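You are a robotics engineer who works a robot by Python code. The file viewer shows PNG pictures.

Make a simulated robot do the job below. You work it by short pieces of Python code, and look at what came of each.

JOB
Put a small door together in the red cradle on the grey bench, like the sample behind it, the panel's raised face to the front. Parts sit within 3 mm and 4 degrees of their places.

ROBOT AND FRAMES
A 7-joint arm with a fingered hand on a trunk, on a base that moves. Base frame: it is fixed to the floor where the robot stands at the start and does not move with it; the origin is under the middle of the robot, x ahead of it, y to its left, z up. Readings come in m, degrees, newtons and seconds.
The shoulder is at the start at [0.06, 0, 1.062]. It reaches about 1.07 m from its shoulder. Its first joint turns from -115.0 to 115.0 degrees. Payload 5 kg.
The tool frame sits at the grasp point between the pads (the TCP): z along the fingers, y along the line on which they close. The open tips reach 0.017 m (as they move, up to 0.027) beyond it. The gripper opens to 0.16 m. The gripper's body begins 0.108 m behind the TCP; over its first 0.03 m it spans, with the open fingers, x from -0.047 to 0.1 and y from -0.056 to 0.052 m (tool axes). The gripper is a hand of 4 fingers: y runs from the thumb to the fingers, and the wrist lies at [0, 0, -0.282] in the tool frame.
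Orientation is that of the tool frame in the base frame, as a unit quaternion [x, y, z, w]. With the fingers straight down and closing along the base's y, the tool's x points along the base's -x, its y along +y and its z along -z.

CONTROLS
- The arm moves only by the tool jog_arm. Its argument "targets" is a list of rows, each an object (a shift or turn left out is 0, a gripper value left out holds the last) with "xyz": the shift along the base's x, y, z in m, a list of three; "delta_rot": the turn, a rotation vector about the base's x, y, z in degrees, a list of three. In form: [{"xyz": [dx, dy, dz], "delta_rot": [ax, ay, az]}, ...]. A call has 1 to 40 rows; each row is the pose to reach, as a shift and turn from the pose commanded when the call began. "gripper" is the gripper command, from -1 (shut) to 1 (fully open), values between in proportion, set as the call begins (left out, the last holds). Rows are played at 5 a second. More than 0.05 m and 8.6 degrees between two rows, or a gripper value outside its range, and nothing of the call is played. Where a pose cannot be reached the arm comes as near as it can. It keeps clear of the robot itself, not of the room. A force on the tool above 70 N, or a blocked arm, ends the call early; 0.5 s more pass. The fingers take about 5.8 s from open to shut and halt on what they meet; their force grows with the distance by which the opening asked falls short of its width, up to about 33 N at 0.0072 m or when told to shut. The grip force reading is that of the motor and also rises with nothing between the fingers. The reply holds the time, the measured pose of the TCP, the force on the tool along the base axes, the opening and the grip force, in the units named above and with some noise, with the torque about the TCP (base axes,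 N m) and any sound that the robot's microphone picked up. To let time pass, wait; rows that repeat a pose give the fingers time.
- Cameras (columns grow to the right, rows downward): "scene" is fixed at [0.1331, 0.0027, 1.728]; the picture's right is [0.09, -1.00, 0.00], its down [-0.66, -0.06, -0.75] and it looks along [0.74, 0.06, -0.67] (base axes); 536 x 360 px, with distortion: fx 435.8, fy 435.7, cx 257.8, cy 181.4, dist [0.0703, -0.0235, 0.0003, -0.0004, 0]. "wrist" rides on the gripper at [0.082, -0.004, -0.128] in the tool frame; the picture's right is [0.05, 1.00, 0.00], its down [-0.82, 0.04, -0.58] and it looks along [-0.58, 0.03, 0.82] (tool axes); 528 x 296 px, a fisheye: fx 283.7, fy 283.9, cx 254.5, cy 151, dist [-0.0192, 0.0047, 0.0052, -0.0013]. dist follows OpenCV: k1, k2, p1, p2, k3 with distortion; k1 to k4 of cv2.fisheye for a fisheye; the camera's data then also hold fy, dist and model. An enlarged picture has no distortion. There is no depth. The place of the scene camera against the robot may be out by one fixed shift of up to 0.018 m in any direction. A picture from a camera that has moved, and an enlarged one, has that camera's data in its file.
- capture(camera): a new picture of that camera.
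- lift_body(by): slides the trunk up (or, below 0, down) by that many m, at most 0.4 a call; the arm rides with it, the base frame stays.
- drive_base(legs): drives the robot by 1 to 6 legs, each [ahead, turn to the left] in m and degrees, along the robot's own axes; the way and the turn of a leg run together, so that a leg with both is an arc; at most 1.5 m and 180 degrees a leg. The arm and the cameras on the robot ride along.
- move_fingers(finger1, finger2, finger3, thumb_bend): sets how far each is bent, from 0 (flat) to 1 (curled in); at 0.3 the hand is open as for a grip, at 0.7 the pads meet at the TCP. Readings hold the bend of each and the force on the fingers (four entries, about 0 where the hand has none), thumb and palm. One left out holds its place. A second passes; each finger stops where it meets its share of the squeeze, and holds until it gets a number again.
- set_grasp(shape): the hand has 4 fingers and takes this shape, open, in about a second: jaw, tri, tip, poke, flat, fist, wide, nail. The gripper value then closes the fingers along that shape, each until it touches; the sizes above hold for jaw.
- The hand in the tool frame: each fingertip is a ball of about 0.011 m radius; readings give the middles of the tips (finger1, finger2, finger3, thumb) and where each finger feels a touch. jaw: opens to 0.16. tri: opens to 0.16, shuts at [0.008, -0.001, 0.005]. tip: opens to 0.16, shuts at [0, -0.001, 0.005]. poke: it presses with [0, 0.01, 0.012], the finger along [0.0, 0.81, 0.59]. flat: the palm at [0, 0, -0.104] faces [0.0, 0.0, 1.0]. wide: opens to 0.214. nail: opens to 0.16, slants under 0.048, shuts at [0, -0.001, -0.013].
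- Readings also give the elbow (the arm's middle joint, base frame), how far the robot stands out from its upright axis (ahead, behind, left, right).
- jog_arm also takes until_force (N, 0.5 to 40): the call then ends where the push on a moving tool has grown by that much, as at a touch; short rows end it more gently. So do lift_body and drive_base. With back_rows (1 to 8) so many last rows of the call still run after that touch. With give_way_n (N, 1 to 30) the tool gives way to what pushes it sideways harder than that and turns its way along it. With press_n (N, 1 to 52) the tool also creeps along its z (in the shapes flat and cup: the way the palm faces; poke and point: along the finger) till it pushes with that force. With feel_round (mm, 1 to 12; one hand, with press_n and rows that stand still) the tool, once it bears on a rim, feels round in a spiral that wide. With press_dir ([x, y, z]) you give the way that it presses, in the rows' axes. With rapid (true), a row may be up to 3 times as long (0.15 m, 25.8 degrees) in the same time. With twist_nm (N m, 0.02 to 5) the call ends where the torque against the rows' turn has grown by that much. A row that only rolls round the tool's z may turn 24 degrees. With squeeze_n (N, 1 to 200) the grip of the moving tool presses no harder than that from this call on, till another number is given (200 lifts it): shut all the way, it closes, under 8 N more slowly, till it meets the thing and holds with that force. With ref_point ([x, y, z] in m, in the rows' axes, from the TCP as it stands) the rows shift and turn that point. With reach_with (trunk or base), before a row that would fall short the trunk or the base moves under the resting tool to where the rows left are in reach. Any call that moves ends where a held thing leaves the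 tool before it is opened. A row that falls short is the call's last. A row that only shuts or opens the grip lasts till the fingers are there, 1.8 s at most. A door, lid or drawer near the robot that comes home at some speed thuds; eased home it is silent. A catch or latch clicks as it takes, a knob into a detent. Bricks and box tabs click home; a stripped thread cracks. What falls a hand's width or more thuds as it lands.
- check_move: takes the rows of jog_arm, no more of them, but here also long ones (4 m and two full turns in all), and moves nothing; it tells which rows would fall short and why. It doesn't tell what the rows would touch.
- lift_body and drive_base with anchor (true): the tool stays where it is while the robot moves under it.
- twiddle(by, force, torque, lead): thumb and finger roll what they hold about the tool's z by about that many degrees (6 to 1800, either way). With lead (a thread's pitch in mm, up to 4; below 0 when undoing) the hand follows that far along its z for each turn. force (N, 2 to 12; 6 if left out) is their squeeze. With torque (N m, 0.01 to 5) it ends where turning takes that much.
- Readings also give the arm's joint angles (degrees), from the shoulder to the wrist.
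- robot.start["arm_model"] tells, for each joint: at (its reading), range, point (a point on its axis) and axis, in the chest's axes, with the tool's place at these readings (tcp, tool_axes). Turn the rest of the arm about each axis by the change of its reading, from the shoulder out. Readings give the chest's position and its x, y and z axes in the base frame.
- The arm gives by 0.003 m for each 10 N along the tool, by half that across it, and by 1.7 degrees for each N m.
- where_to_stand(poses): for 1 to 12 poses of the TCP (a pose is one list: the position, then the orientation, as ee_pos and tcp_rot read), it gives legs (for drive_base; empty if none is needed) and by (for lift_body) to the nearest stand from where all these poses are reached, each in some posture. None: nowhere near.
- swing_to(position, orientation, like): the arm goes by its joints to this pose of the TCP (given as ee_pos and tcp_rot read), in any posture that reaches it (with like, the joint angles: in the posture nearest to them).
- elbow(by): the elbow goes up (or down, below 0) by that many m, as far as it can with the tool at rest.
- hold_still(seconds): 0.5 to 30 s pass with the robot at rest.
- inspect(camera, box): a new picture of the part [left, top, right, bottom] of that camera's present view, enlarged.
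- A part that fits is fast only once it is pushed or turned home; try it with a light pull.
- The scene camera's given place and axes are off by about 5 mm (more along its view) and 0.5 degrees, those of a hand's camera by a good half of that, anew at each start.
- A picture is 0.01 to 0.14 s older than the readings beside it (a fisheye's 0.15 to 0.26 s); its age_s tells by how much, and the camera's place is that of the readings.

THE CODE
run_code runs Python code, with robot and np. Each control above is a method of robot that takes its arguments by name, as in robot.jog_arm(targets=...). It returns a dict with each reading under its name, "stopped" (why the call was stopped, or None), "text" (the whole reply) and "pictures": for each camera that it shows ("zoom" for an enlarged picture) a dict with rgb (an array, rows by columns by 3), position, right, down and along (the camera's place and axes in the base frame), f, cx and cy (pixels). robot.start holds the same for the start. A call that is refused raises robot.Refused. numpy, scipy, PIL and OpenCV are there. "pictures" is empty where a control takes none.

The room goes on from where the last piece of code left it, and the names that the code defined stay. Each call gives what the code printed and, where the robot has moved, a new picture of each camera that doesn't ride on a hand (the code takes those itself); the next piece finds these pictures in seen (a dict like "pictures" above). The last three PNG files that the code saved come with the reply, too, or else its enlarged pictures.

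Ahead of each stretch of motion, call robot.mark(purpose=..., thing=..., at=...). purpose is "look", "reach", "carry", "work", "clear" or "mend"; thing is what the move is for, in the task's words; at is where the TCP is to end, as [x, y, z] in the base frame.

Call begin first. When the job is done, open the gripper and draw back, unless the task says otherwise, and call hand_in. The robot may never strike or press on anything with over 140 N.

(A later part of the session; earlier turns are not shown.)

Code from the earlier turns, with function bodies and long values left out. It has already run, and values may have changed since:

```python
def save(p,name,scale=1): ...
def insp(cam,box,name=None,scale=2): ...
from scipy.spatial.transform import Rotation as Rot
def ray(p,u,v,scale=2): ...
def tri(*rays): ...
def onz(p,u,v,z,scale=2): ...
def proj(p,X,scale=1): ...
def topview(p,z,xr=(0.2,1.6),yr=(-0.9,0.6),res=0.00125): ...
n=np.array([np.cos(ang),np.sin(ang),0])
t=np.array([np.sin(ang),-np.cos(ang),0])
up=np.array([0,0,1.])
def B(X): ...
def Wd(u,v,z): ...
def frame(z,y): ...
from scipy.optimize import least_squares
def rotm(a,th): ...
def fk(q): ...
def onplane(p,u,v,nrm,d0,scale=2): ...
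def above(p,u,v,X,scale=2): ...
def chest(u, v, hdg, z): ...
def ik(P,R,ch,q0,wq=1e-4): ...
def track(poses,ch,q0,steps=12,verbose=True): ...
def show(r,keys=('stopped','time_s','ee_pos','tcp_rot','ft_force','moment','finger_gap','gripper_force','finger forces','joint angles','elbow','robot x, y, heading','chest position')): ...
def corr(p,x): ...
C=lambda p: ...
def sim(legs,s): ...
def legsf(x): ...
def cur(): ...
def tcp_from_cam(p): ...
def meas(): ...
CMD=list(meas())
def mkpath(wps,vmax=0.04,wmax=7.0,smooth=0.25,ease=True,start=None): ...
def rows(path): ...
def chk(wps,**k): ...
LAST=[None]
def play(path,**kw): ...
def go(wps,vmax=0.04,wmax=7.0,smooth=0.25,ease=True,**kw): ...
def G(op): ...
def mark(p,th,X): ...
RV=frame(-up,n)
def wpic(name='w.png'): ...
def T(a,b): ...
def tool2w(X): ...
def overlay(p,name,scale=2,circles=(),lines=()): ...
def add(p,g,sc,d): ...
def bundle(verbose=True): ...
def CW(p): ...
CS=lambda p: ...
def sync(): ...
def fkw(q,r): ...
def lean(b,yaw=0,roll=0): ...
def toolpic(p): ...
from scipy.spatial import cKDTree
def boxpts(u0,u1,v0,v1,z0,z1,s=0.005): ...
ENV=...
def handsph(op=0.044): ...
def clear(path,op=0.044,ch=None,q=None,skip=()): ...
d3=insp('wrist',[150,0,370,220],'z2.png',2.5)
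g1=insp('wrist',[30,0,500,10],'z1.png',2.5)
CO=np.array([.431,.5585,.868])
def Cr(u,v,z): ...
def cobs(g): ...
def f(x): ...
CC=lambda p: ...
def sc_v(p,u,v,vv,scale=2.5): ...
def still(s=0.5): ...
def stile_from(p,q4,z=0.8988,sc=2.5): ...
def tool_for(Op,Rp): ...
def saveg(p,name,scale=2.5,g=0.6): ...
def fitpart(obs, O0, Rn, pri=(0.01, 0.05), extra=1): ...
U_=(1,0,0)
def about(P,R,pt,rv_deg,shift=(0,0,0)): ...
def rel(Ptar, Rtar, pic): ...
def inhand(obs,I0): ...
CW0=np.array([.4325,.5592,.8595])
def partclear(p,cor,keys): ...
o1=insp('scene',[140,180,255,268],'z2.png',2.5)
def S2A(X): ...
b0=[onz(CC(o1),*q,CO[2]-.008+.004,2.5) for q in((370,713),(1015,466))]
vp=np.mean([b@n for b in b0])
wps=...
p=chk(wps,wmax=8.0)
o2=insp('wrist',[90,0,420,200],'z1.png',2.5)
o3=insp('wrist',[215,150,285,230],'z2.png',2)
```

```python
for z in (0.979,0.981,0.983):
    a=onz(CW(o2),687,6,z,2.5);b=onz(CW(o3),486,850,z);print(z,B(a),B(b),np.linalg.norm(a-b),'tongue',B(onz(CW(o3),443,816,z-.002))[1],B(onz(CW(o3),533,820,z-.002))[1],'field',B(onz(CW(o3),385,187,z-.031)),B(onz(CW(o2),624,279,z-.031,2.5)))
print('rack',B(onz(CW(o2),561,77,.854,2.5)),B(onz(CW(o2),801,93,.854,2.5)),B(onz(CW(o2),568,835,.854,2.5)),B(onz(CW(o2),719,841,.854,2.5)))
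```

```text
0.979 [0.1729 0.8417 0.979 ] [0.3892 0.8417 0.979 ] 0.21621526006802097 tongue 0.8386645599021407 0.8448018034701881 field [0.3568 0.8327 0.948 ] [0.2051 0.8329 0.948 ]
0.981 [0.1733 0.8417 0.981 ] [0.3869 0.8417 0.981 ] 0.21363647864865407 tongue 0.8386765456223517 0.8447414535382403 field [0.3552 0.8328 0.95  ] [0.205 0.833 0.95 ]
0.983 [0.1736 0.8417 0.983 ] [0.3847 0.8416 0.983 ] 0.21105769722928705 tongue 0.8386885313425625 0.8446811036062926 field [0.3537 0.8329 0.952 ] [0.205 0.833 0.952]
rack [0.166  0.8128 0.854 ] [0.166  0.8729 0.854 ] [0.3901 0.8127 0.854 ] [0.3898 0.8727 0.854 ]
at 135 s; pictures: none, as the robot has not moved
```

```python
tg=rel(Wd(.2786,.8400,.9345),RV,o2)
r=go([tg],vmax=.02);still()
o5=insp('wrist',[90,0,420,200],'z1.png',2)
if max(LAST[0]['finger forces'])<0.5:
    r=play([tuple(CMD)],gripper=-1);still()
    o6=insp('wrist',[30,0,480,200],'z2.png',2.5)
    o7=insp('wrist',[215,235,285,296],'z3.png',2)
```

```text
{'stopped': None, 'time_s': 136.2, 'finger_gap': 0.0399, 'gripper_force': 0.1, 'bend': [0.6, 0.6, 0.6, 0.6], 'finger forces': [0.0, 0.0, 0.0, 0.1, 0.1, 0.0], 'fingertips': [[0.0304, 0.0312, 0.0058], [0.0, 0.0302, 0.0061], [-0.0299, 0.0299, 0.0064], [0.0004, -0.0322, 0.0038]], 'joint angles': [-19.5, 58.9, 2.6, 65.4, -20.8, 65.4, 18.8], "joints allow a turn about the tool's z of": [200.0, -210.0]}
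F [ 0.5 -0.5 -1.1] M [ 0.02 -0.    0.03] elbow [0.479 0.561 1.404] chest [0.691 0.209 1.239]
TCP [0.278  0.8418 0.9348] err mm [ 1.  -0.7 -0.4] deg [ 0.23 -0.12 -0.29]
t 136.7 Fmean [ 0.02  0.16 -0.37] M [-0.028  0.03  -0.03 ] gap 0.0399 [0.0, 0.0, 0.0, 0.0, 0.0, 0.0] TCP [0.278  0.8418 0.9351]
{'stopped': None, 'time_s': 139.2, 'mean force': [0.19, 0.16, 0.15], 'finger_gap': 0.0079, 'gripper_force': 32.8, 'bend': [0.69, 0.69, 0.69, 0.68], 'finger forces': [9.6, 9.8, 10.5, 0.0, 29.2, 0.0], 'fingertips': [[0.0298, 0.0129, 0.0065], [-0.0005, 0.0128, 0.0054], [-0.0295, 0.013, 0.0066], [0.0006, -0.015, 0.0038]], 'touch': [[0.0297, 0.0059, 0.0057], [0.0003, 0.0064, 0.0062], [-0.0301, 0.0072, 0.006], [-0.0004, -0.0066, 0.0041]], 'joint angles': [-19.5, 58.9, 2.5, 65.5, -20.9, 65.1, 18.9], "joints allow a turn about the tool's z of": [200.0, -210.0]}
F [0.3 1.1 0.2] M [ 0.04 -0.   -0.02] elbow [0.479 0.561 1.404] chest [0.691 0.209 1.239]
TCP [0.2779 0.8428 0.9333] err mm [ 0.9  0.3 -1.9] deg [ 0.26 -0.08 -0.07]
t 139.7 Fmean [ 0.09  0.32 -0.13] M [ 0.039 -0.013  0.   ] gap 0.0079 [9.6, 9.9, 10.4, 0.0, 29.3, 0.0] TCP [0.2779 0.8428 0.9333]
at 140 s; pictures: scene, z1.png, z2.png, z3.png
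```

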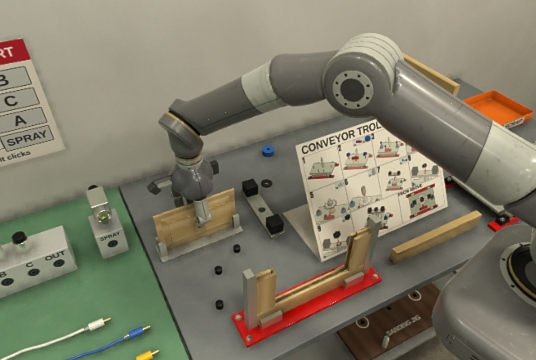

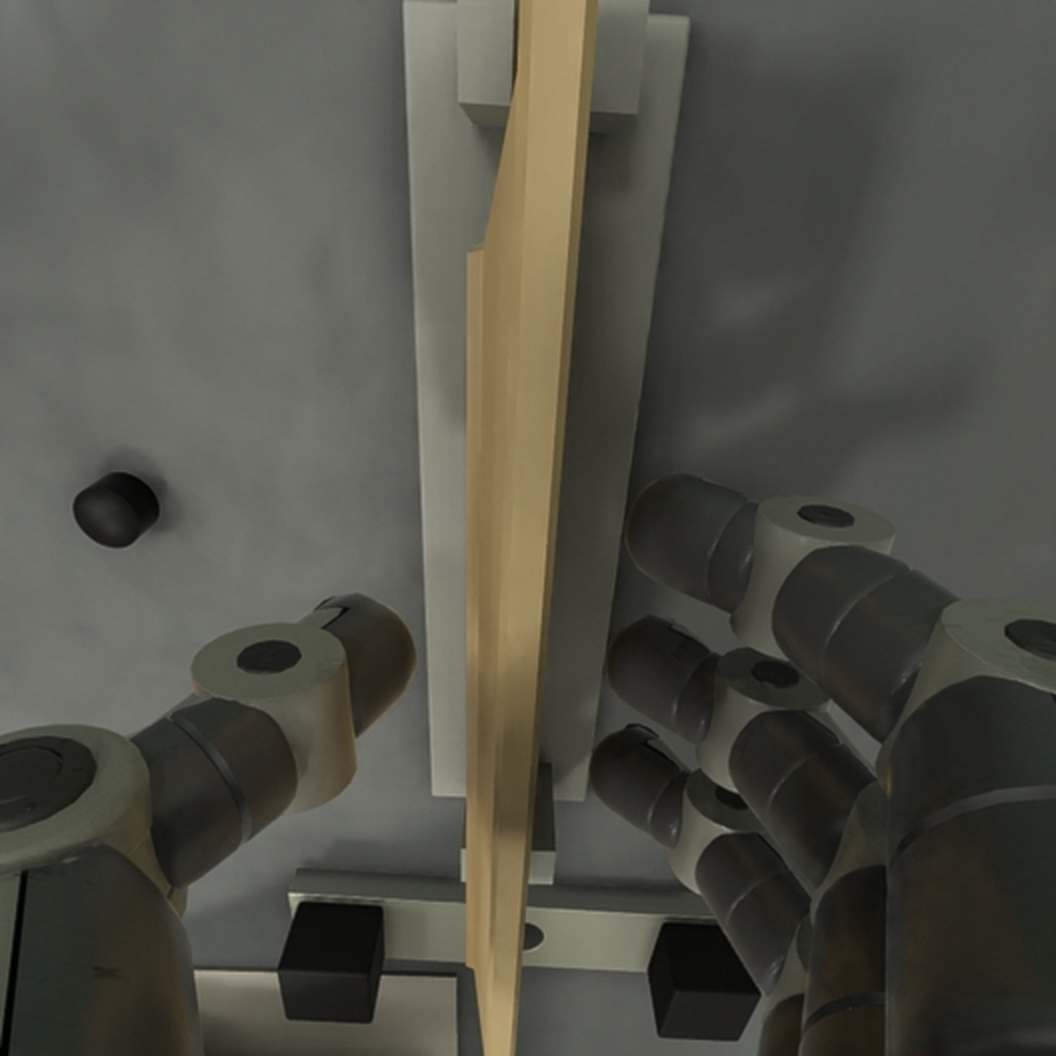

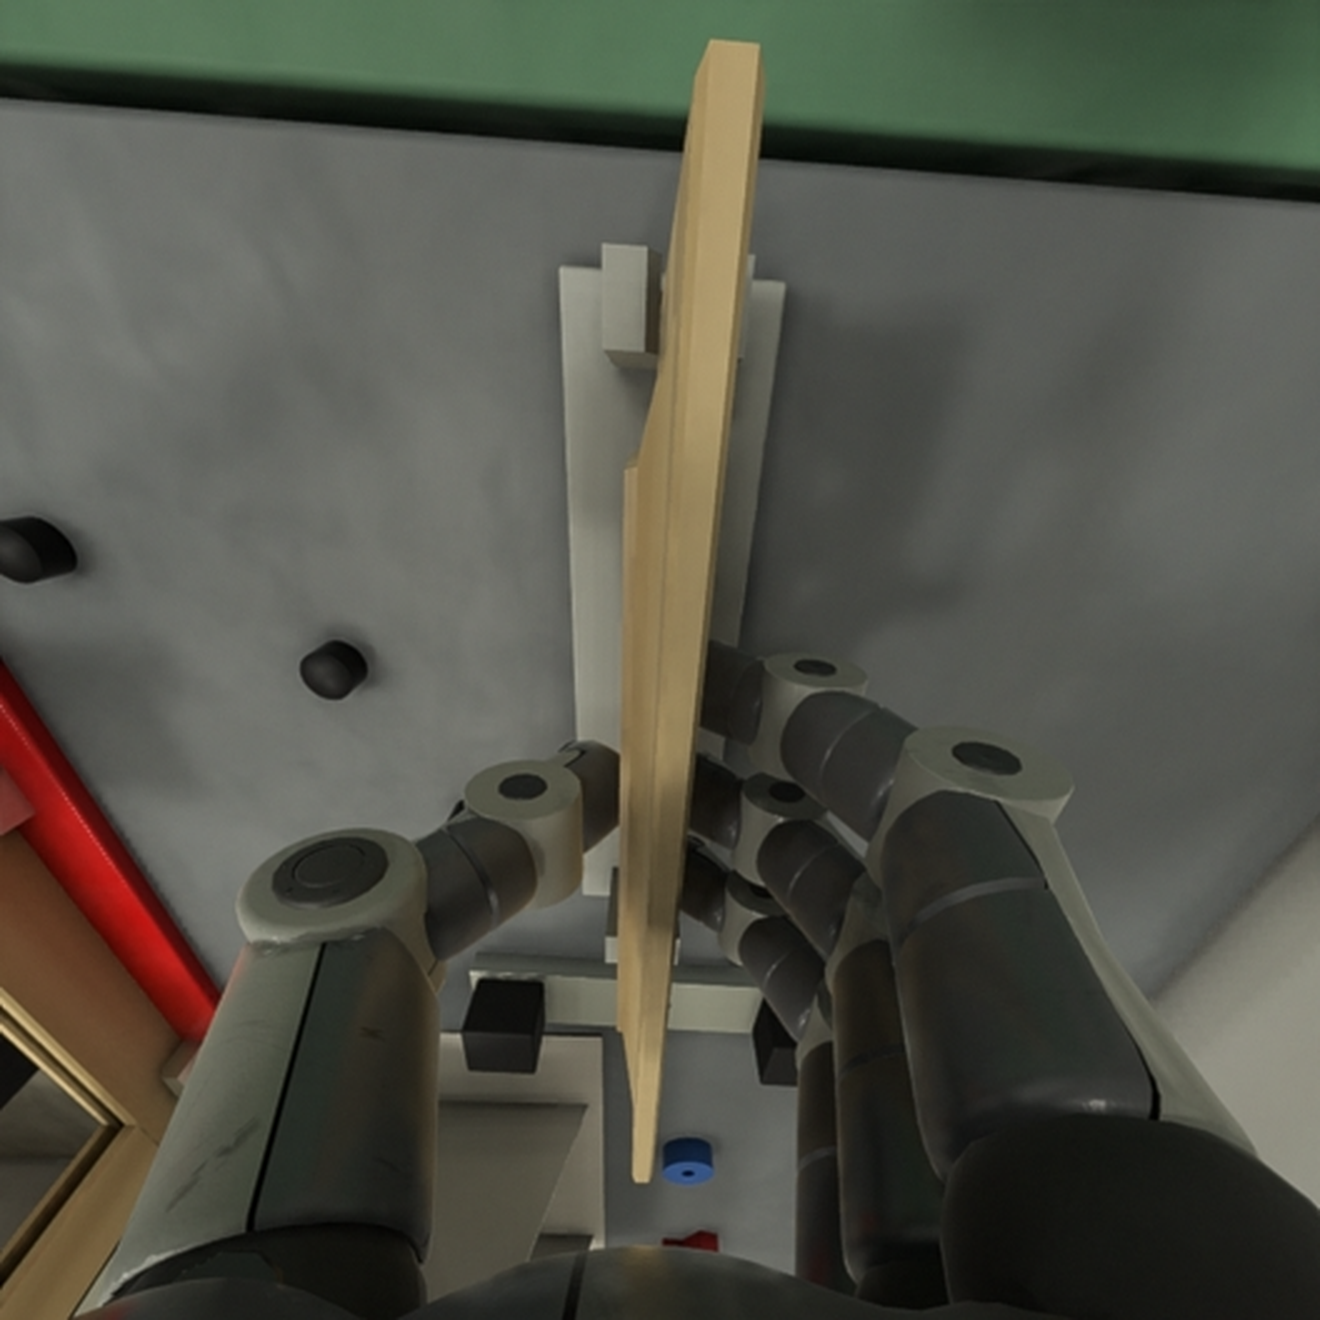

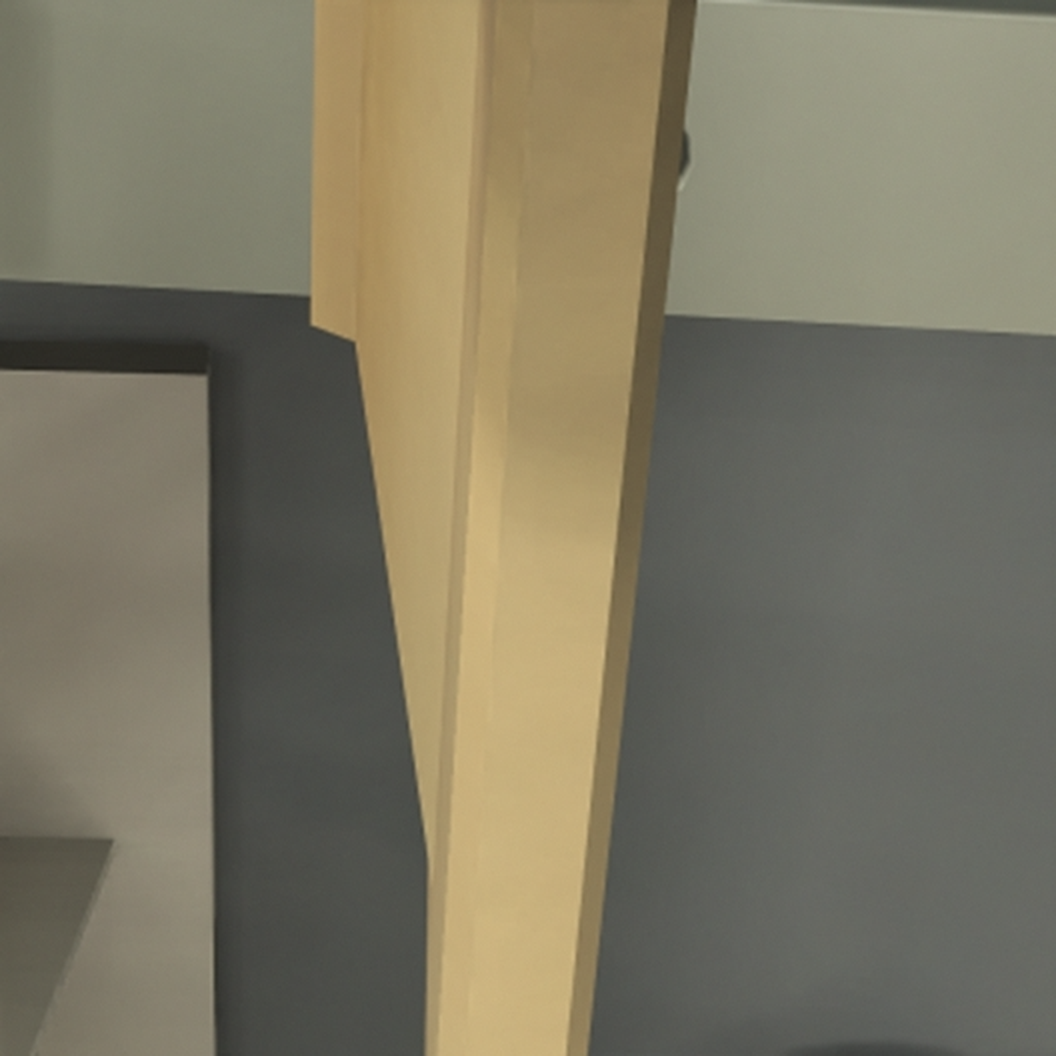

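```python
PP=Wd(.4325,.5562,1.117)
wps=[(CMD[0]+up*.10,CMD[1]),(Wd(.33,.74,1.135),RV),(Wd(.425,.59,1.145),RV),(PP,RV)]
p=chk(wps,vmax=.033);clear(p,.01,skip=('panel',))
cor=boxpts(-.105,.105,-.006,.006,-.05,.08,0.012);INH=(np.zeros(3),Rot.identity());partclear(p,cor,('sign','postL','postR','stileL','stileR'))
print(np.array([B(P) for P,R in p]).round(3).T)
mark('carry','panel of the door',Wd(.4325,.5562,.975))
r=play(p);still()
p1=insp('wrist',[30,0,480,200],'z1.png',2.5)
p2=insp('scene',[225,170,405,300],'z2.png',2.5)
W8=wpic()
```

```text
19 rows every row is in reach
fingertips at the last pose, as now bent (base frame): [[0.697, -0.032, 1.111], [0.714, -0.057, 1.111], [0.73, -0.083, 1.111], [0.69, -0.072, 1.114]]
ikerr 0.000 [-22.   2.   5. 128. -16.  58.  25.] {}
{'sign': (0.063, 10), 'postL': (0.031, 15), 'postR': (0.034, 17), 'stileL': (0.013, 18), 'stileR': (0.015, 18)}
[[0.277 0.277 0.277 0.278 0.282 0.288 0.298 0.308 0.32  0.333 0.347 0.363 0.38  0.397 0.411 0.422 0.429 0.432 0.432]
 [0.842 0.842 0.842 0.841 0.834 0.821 0.803 0.782 0.76  0.737 0.713 0.687 0.661 0.634 0.609 0.585 0.569 0.559 0.556]
 [0.939 0.952 0.972 1.    1.027 1.052 1.074 1.094 1.113 1.126 1.135 1.139 1.14  1.142 1.14  1.133 1.127 1.12  1.117]]
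{'stopped': None, 'time_s': 144.1, 'finger_gap': 0.0079, 'gripper_force': 32.6, 'bend': [0.69, 0.69, 0.69, 0.68], 'finger forces': [9.9, 10.0, 10.1, 0.0, 30.0, 0.0], 'fingertips': [[0.0307, 0.0142, 0.0072], [-0.0001, 0.0145, 0.0064], [-0.0295, 0.013, 0.0066], [0.0006, -0.015, 0.0038]], 'touch': [[0.0301, 0.0054, 0.0045], [-0.0002, 0.0062, 0.0064], [-0.0298, 0.0058, 0.0055], [0.0005, -0.006, 0.0042]], 'joint angles': [-21.9, 2.1, 4.4, 128.3, -15.9, 58.2, 25.1], "joints allow a turn about the tool's z of": [140.0, -190.0]}
F [-0.9 -1.1 -0.7] M [ 0.02  0.02 -0.02] elbow [0.641 0.31  1.623] chest [0.691 0.209 1.239]
TCP [0.4333 0.5564 1.1176] err mm [0.8 0.2 0.6] deg [-0.17 -0.3  -0.1 ]
t 144.6 Fmean [ 0.26  0.01 -1.37] M [-0.022 -0.034 -0.01 ] gap 0.0079 [9.9, 10.0, 10.2, 0.0, 29.9, 0.0] TCP [0.4334 0.5565 1.1176]
at 145 s; pictures: scene, z1.png, z2.png, w.png
```

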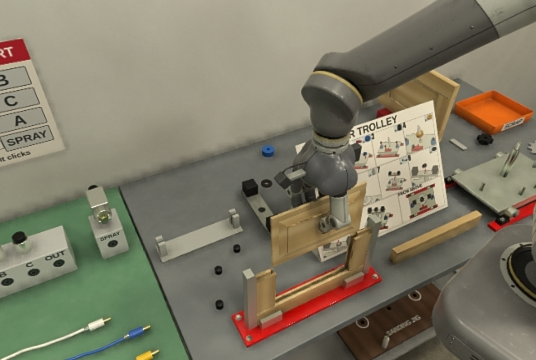

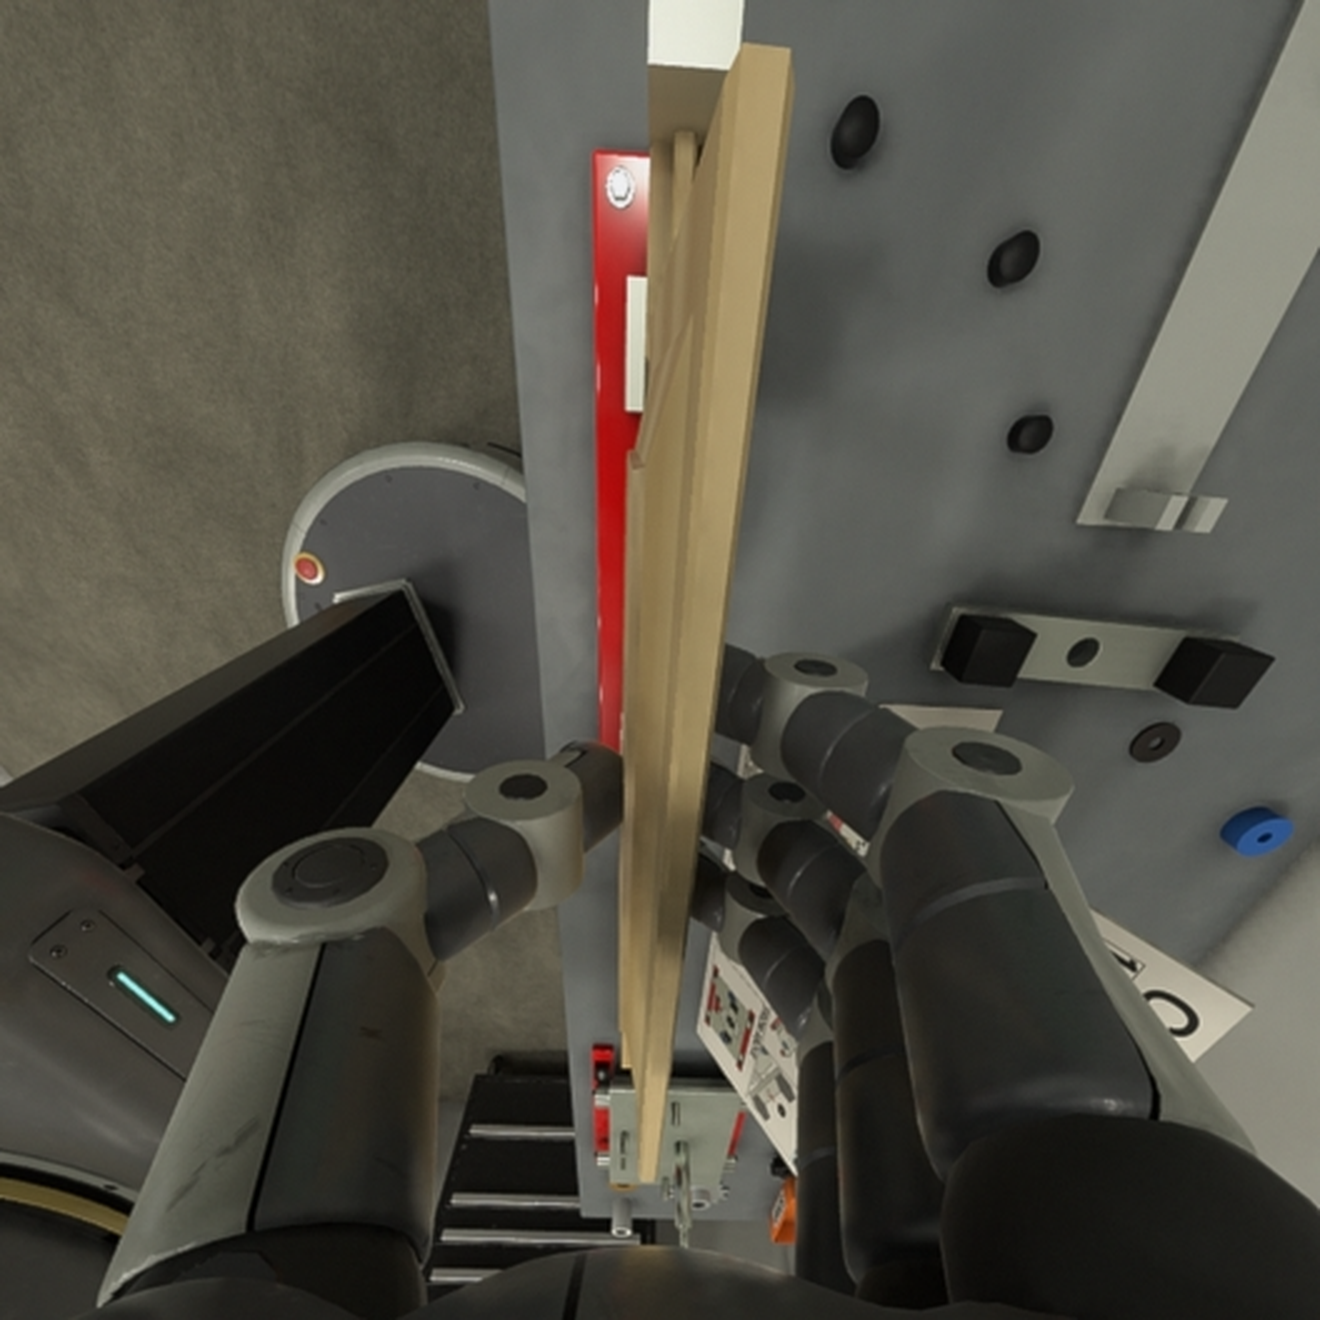

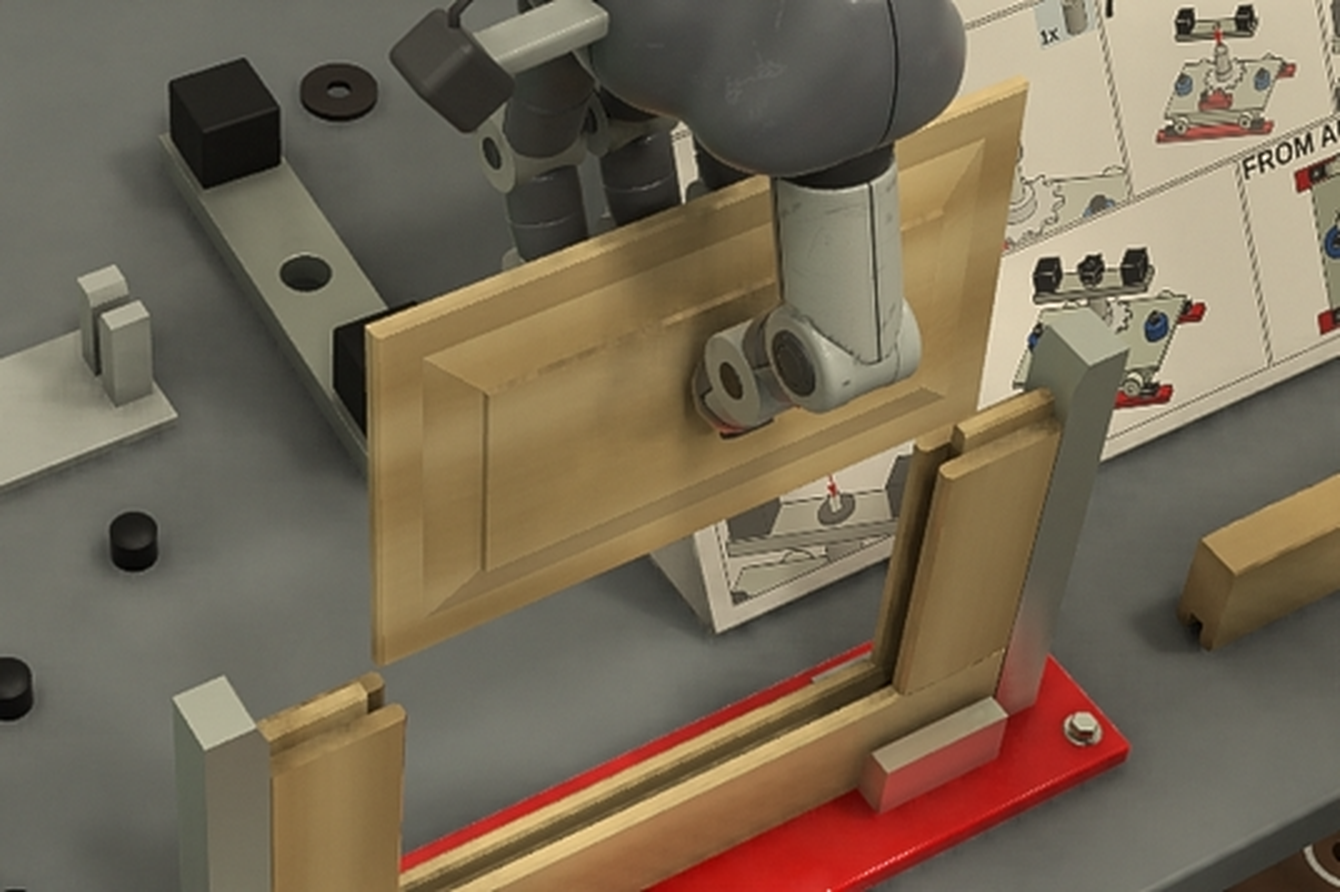

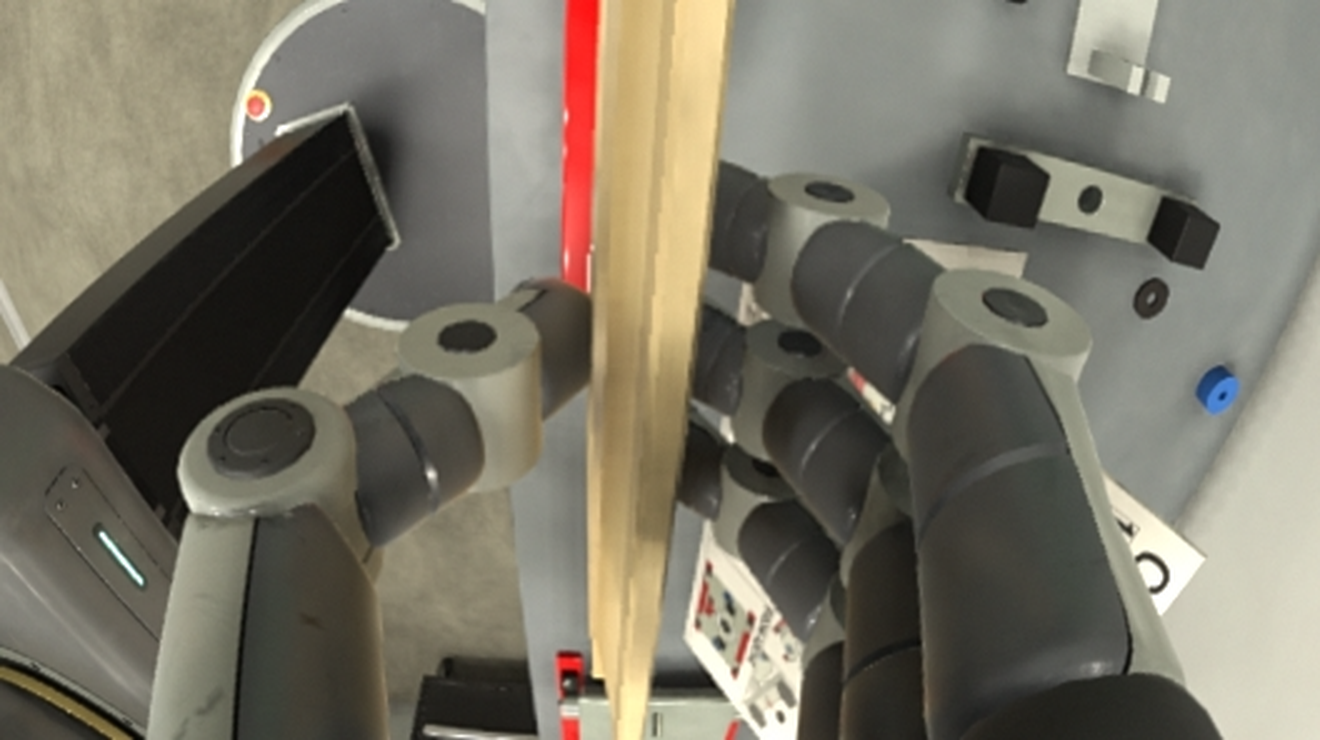

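```python
p3=insp('wrist',[115,0,410,5]);saveg(p3,'z1.png',2.5,1.0)
p4=insp('scene',[240,245,300,285],'z2.png',2.5)
p5=insp('scene',[330,205,390,245],'z3.png',2.5)
```

```text
at 145 s; pictures: z1.png, z2.png, z3.png
```

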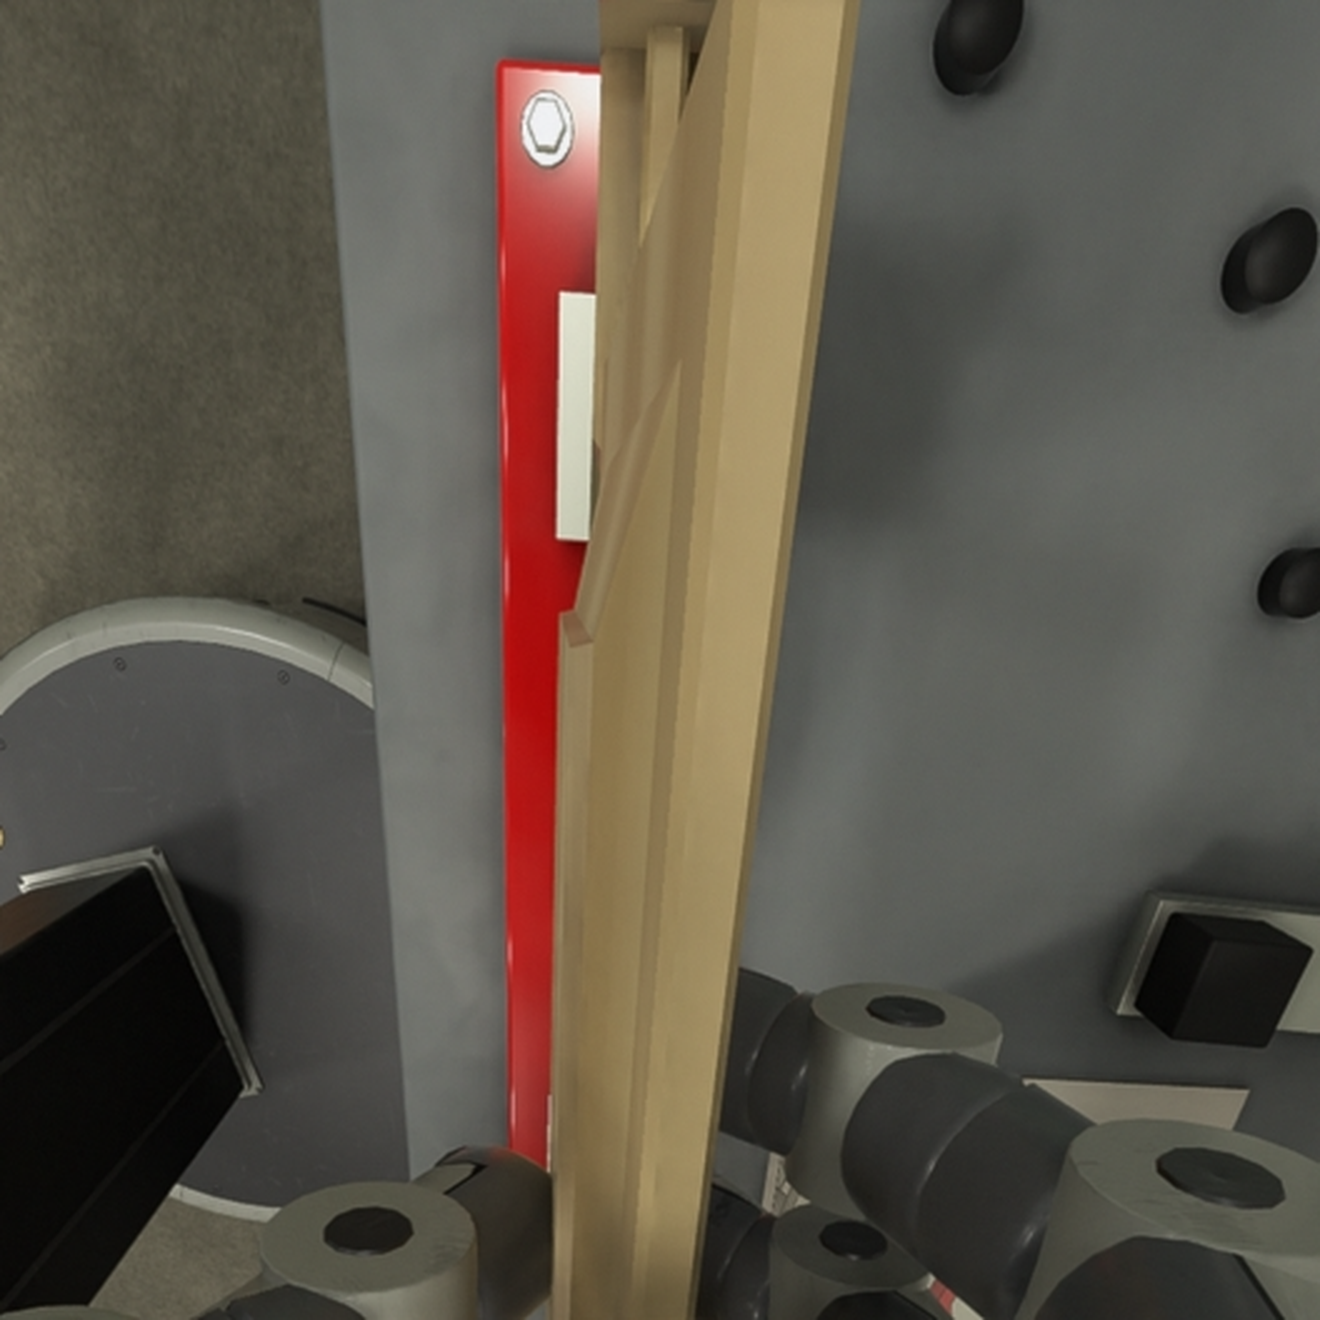

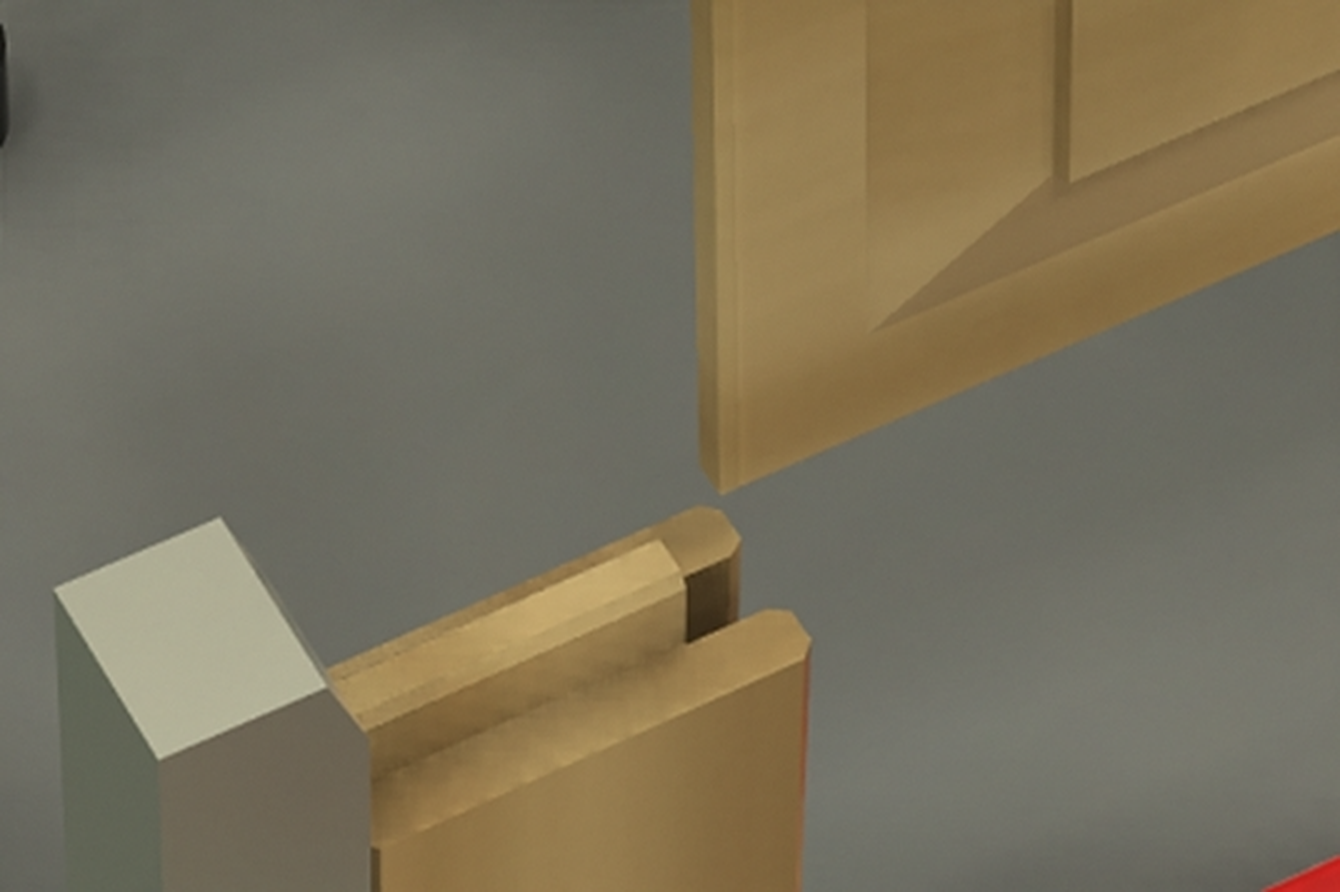

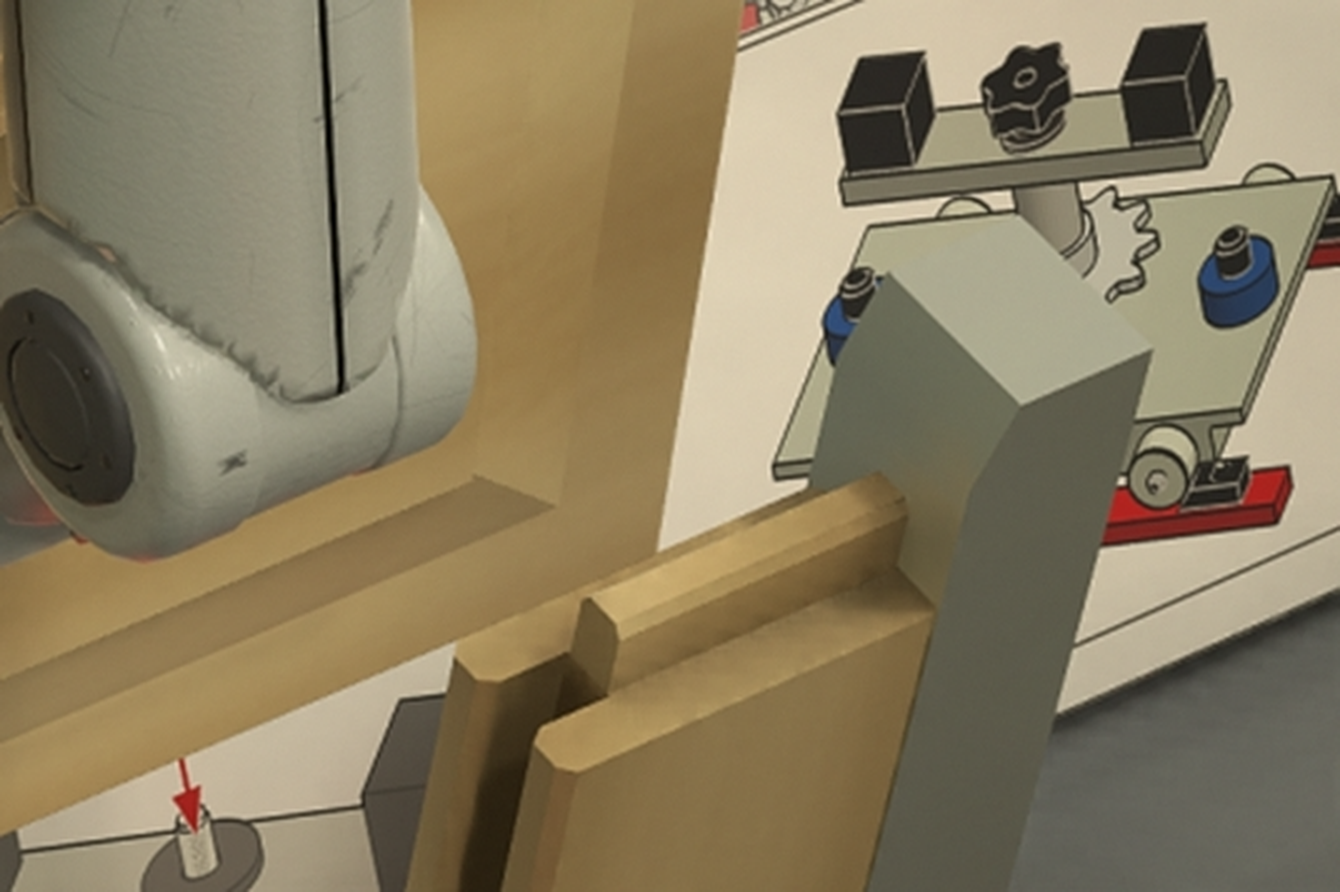

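```python
def fitpart2(obsf,O0,Rn,g0,gs,pri=(0.01,0.1)):
    rays=[]
    for p,u,v,sc,bd,X,D in obsf(g0):
        s_=p['position'][2]>1.7
        o,d=ray(CC(p) if s_ else CW(p),u,v,sc);rays.append((s_,B(o)-(CO if s_ else CW0),B(d)))
    def f(x):
        r=[];Rw=Rot.from_rotvec(x[9:12]);Rp=Rot.from_rotvec(x[3:6]).as_matrix()@Rn
        for (s_,o,d),(p,u,v,sc,bd,X,D) in zip(rays,obsf(g0+x[12:])):
            if not s_: o=o+x[6:9];d=Rw.apply(d)
            X=np.array(X,float)
            if bd=='p': X=O0+x[:3]+Rp@X;D=None if D is None else Rp@np.array(D,float)
            sg=0.0003 if s_ else 0.0002
            if D is None: r+=list(np.cross(X-o,d)/sg)
            else: c=np.cross(d,D);r+=[(X-o)@c/np.linalg.norm(c)/sg,0,0]
        return np.r_[r,x[:3]/pri[0],x[3:6]/pri[1],x[6:9]/.002,x[9:12]/.004,x[12:]/gs]
    s=least_squares(f,np.zeros(12+len(g0)),loss='soft_l1');sd=np.sqrt(np.diag(np.linalg.inv(s.jac.T@s.jac)));x=s.x
    print('part off mm',(x[:3]*1e3).round(2),'+-',(sd[:3]*1e3).round(2),'deg',np.degrees(x[3:6]).round(2),'+-',np.degrees(sd[3:6]).round(2))
    print('cam mm',(x[6:9]*1e3).round(1),'deg',np.degrees(x[9:12]).round(2),'dims',g0+x[12:],'res',np.linalg.norm(s.fun[:3*len(rays)].reshape(-1,3),axis=1).round(1))
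    return x
def obsf(g):
    a,h,ib,fi=g
    return [(p4,722,494,2.5,'p',(-a,-.002,-h),None),(p4,869,333,2.5,'p',(-a+ib,-.003,-h+ib),None),(p4,1071,183,2.5,'p',(-a+fi,-.009,-h+fi),None),
    (p5,657,553,2.5,'p',(a,-.002,-h),None),(p5,557,506,2.5,'p',(a-ib,-.003,-h+ib),None),(p5,476,476,2.5,'p',(a-fi,-.009,-h+fi),None),
    (p2,378,339,2.5,'p',(-a,-.003,h-.002),None),(p2,1028,86,2.5,'p',(a,-.0025,h-.002),None),(p2,424,356,2.5,'p',(-a+ib,-.003,h-ib),None),(p2,985,141,2.5,'p',(a-ib,-.003,h-ib),None),(p2,490,395,2.5,'p',(-a+fi,-.009,h-fi),None),
    (p1,766,45.5,2.5,'p',(-a,0,h),None),(p1,647,1183,2.5,'p',(a,0,h),None),(p3,571,646,2.5,'p',(-a+fi,-.009,h-fi),None),(p3,681,358,2.5,'p',(-a+ib,-.003,h-ib),None),(p3,561,612,2.5,'p',(-a+fi,-.009,-h+fi),None),
    (p3,861,0,2.5,'p',(0,.003,h-.002),U_),(p3,694,1319,2.5,'p',(0,.003,h-.002),U_),
    (p3,497,70,2.5,'c',(0,-.04,-.001),U_),(p3,509,1145,2.5,'c',(0,-.04,-.001),U_),(p3,560,292,2.5,'c',(-.1347,-.0219,.0237),None),(p3,556,538,2.5,'c',(-.085,-.0219,.0237),None),(p3,549,1096,2.5,'c',(.085,-.0219,.0237),None),(p1,648,64,2.5,'c',(-.1447,-.01,.1805),None)]
gp=np.array([.104,.064,.0135,.030]);OP=np.array([0,0,.099])
x=fitpart2(obsf,OP,np.eye(3),gp,0.002);gp=gp+x[12:]
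for s_ in(-1,1):print('bottom corner',OP+x[:3]+Rot.from_rotvec(x[3:6]).apply([s_*gp[0],0,-gp[1]]))
def sc_z(p,u,v,z,scale=2.5): return B(onz(CC(p),u,v,CO[2]+z,scale))-CO
print('L tenon',sc_z(p4,660,541,.1645),sc_z(p4,682,573,.1645),'lips',sc_z(p4,804,658,.155),sc_z(p4,701,506,.155))
print('R tenon',sc_z(p5,591,597,.1645),sc_z(p5,614,623,.1645),'lips',sc_z(p5,577,771,.155),sc_z(p5,505,678,.155),sc_z(p5,540,727,.155))
print('posts',sc_z(p4,327,686,.1805),sc_z(p5,1020,407,.1805))
```

```text
part off mm [ -0.13  -1.06 143.71] +- [0.25 0.27 0.36] deg [-3.46 -0.05 -0.31] +- [0.14 0.1  0.08]
cam mm [-1.3 -1.2 -2.2] deg [ 0.06  0.02 -0.04] dims [0.1039 0.0648 0.0141 0.0303] res [0.6 0.6 0.6 0.4 0.2 1.7 2.4 1.7 0.3 3.8 1.1 0.5 0.5 0.3 0.3 0.4 0.1 0.4 1.6 1.4 1.  1.7 0.7 0.6]
bottom corner [-0.104  -0.0044  0.1779]
bottom corner [ 0.1038 -0.0055  0.1781]
L tenon [-0.1063  0.0005  0.1645] [-0.1062 -0.0034  0.1645] lips [-0.0976 -0.0103  0.155 ] [-0.0976  0.0084  0.155 ]
R tenon [ 0.1044 -0.      0.1645] [ 0.1043 -0.0037  0.1645] lips [ 0.0961 -0.011   0.155 ] [0.0972 0.0017 0.155 ] [ 0.0964 -0.0049  0.155 ]
posts [-0.1446 -0.0099  0.1805] [ 0.1444 -0.0101  0.1805]
at 145 s; pictures: none, as the robot has not moved
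```

```python
Pm,Rm=tcp_from_cam(p1)
tcp_c=B(Pm)-CW0+x[6:9]
bot=OP+x[:3]+Rot.from_rotvec(x[3:6]).apply([0,0,-gp[1]]);print(bot-tcp_c)
P1,R1=about(*CMD,CMD[0]+Wd(*(bot-tcp_c)),(3.46,.05,.2),(-.0001,.0043,-.007))
path=mkpath([(P1,R1)],vmax=.003,wmax=1,ease=False)+[(P1-up*d,R1) for d in np.arange(.0015,.0121,.0015)]
mark('work','panel of the door',P1-up*.136)
r=play(path,until_force=3);still()
def panelpics():
    return insp('wrist',[30,0,480,200],'z1.png',2.5),insp('scene',[240,245,300,285],'z2.png',2.5),insp('scene',[330,205,390,245],'z3.png',2.5)
q1,q2,q3=panelpics()
```

```text
[ 0.0002 -0.001  -0.0779]
{'stopped': None, 'time_s': 147.4, 'finger_gap': 0.0079, 'gripper_force': 32.8, 'bend': [0.69, 0.69, 0.69, 0.68], 'finger forces': [9.8, 9.9, 10.1, 0.0, 30.0, 0.0], 'fingertips': [[0.0307, 0.0142, 0.0072], [-0.0001, 0.0145, 0.0064], [-0.0295, 0.013, 0.0066], [0.0006, -0.015, 0.0038]], 'touch': [[0.0299, 0.0062, 0.0049], [-0.0008, 0.0065, 0.0056], [-0.0297, 0.0054, 0.0061], [-0.0004, -0.0064, 0.0037]], 'joint angles': [-22.9, 2.2, 5.2, 131.7, -17.2, 51.0, 31.4], "joints allow a turn about the tool's z of": [140.0, -200.0]}
F [-0.1  0.9 -0.9] M [-0.01  0.01  0.01] elbow [0.64  0.31  1.626] chest [0.691 0.209 1.239]
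TCP [0.4341 0.5555 1.0979] err mm [ 1.6 -0.3 -0. ] deg [-0.17 -0.21 -0.24]
t 147.9 Fmean [-0.2  -0.13 -1.64] M [-0.002 -0.022 -0.03 ] gap 0.0079 [9.9, 10.0, 10.3, 0.1, 30.0, 0.0] TCP [0.434  0.5556 1.0979]
at 148 s; pictures: scene, z1.png, z2.png, z3.png
```

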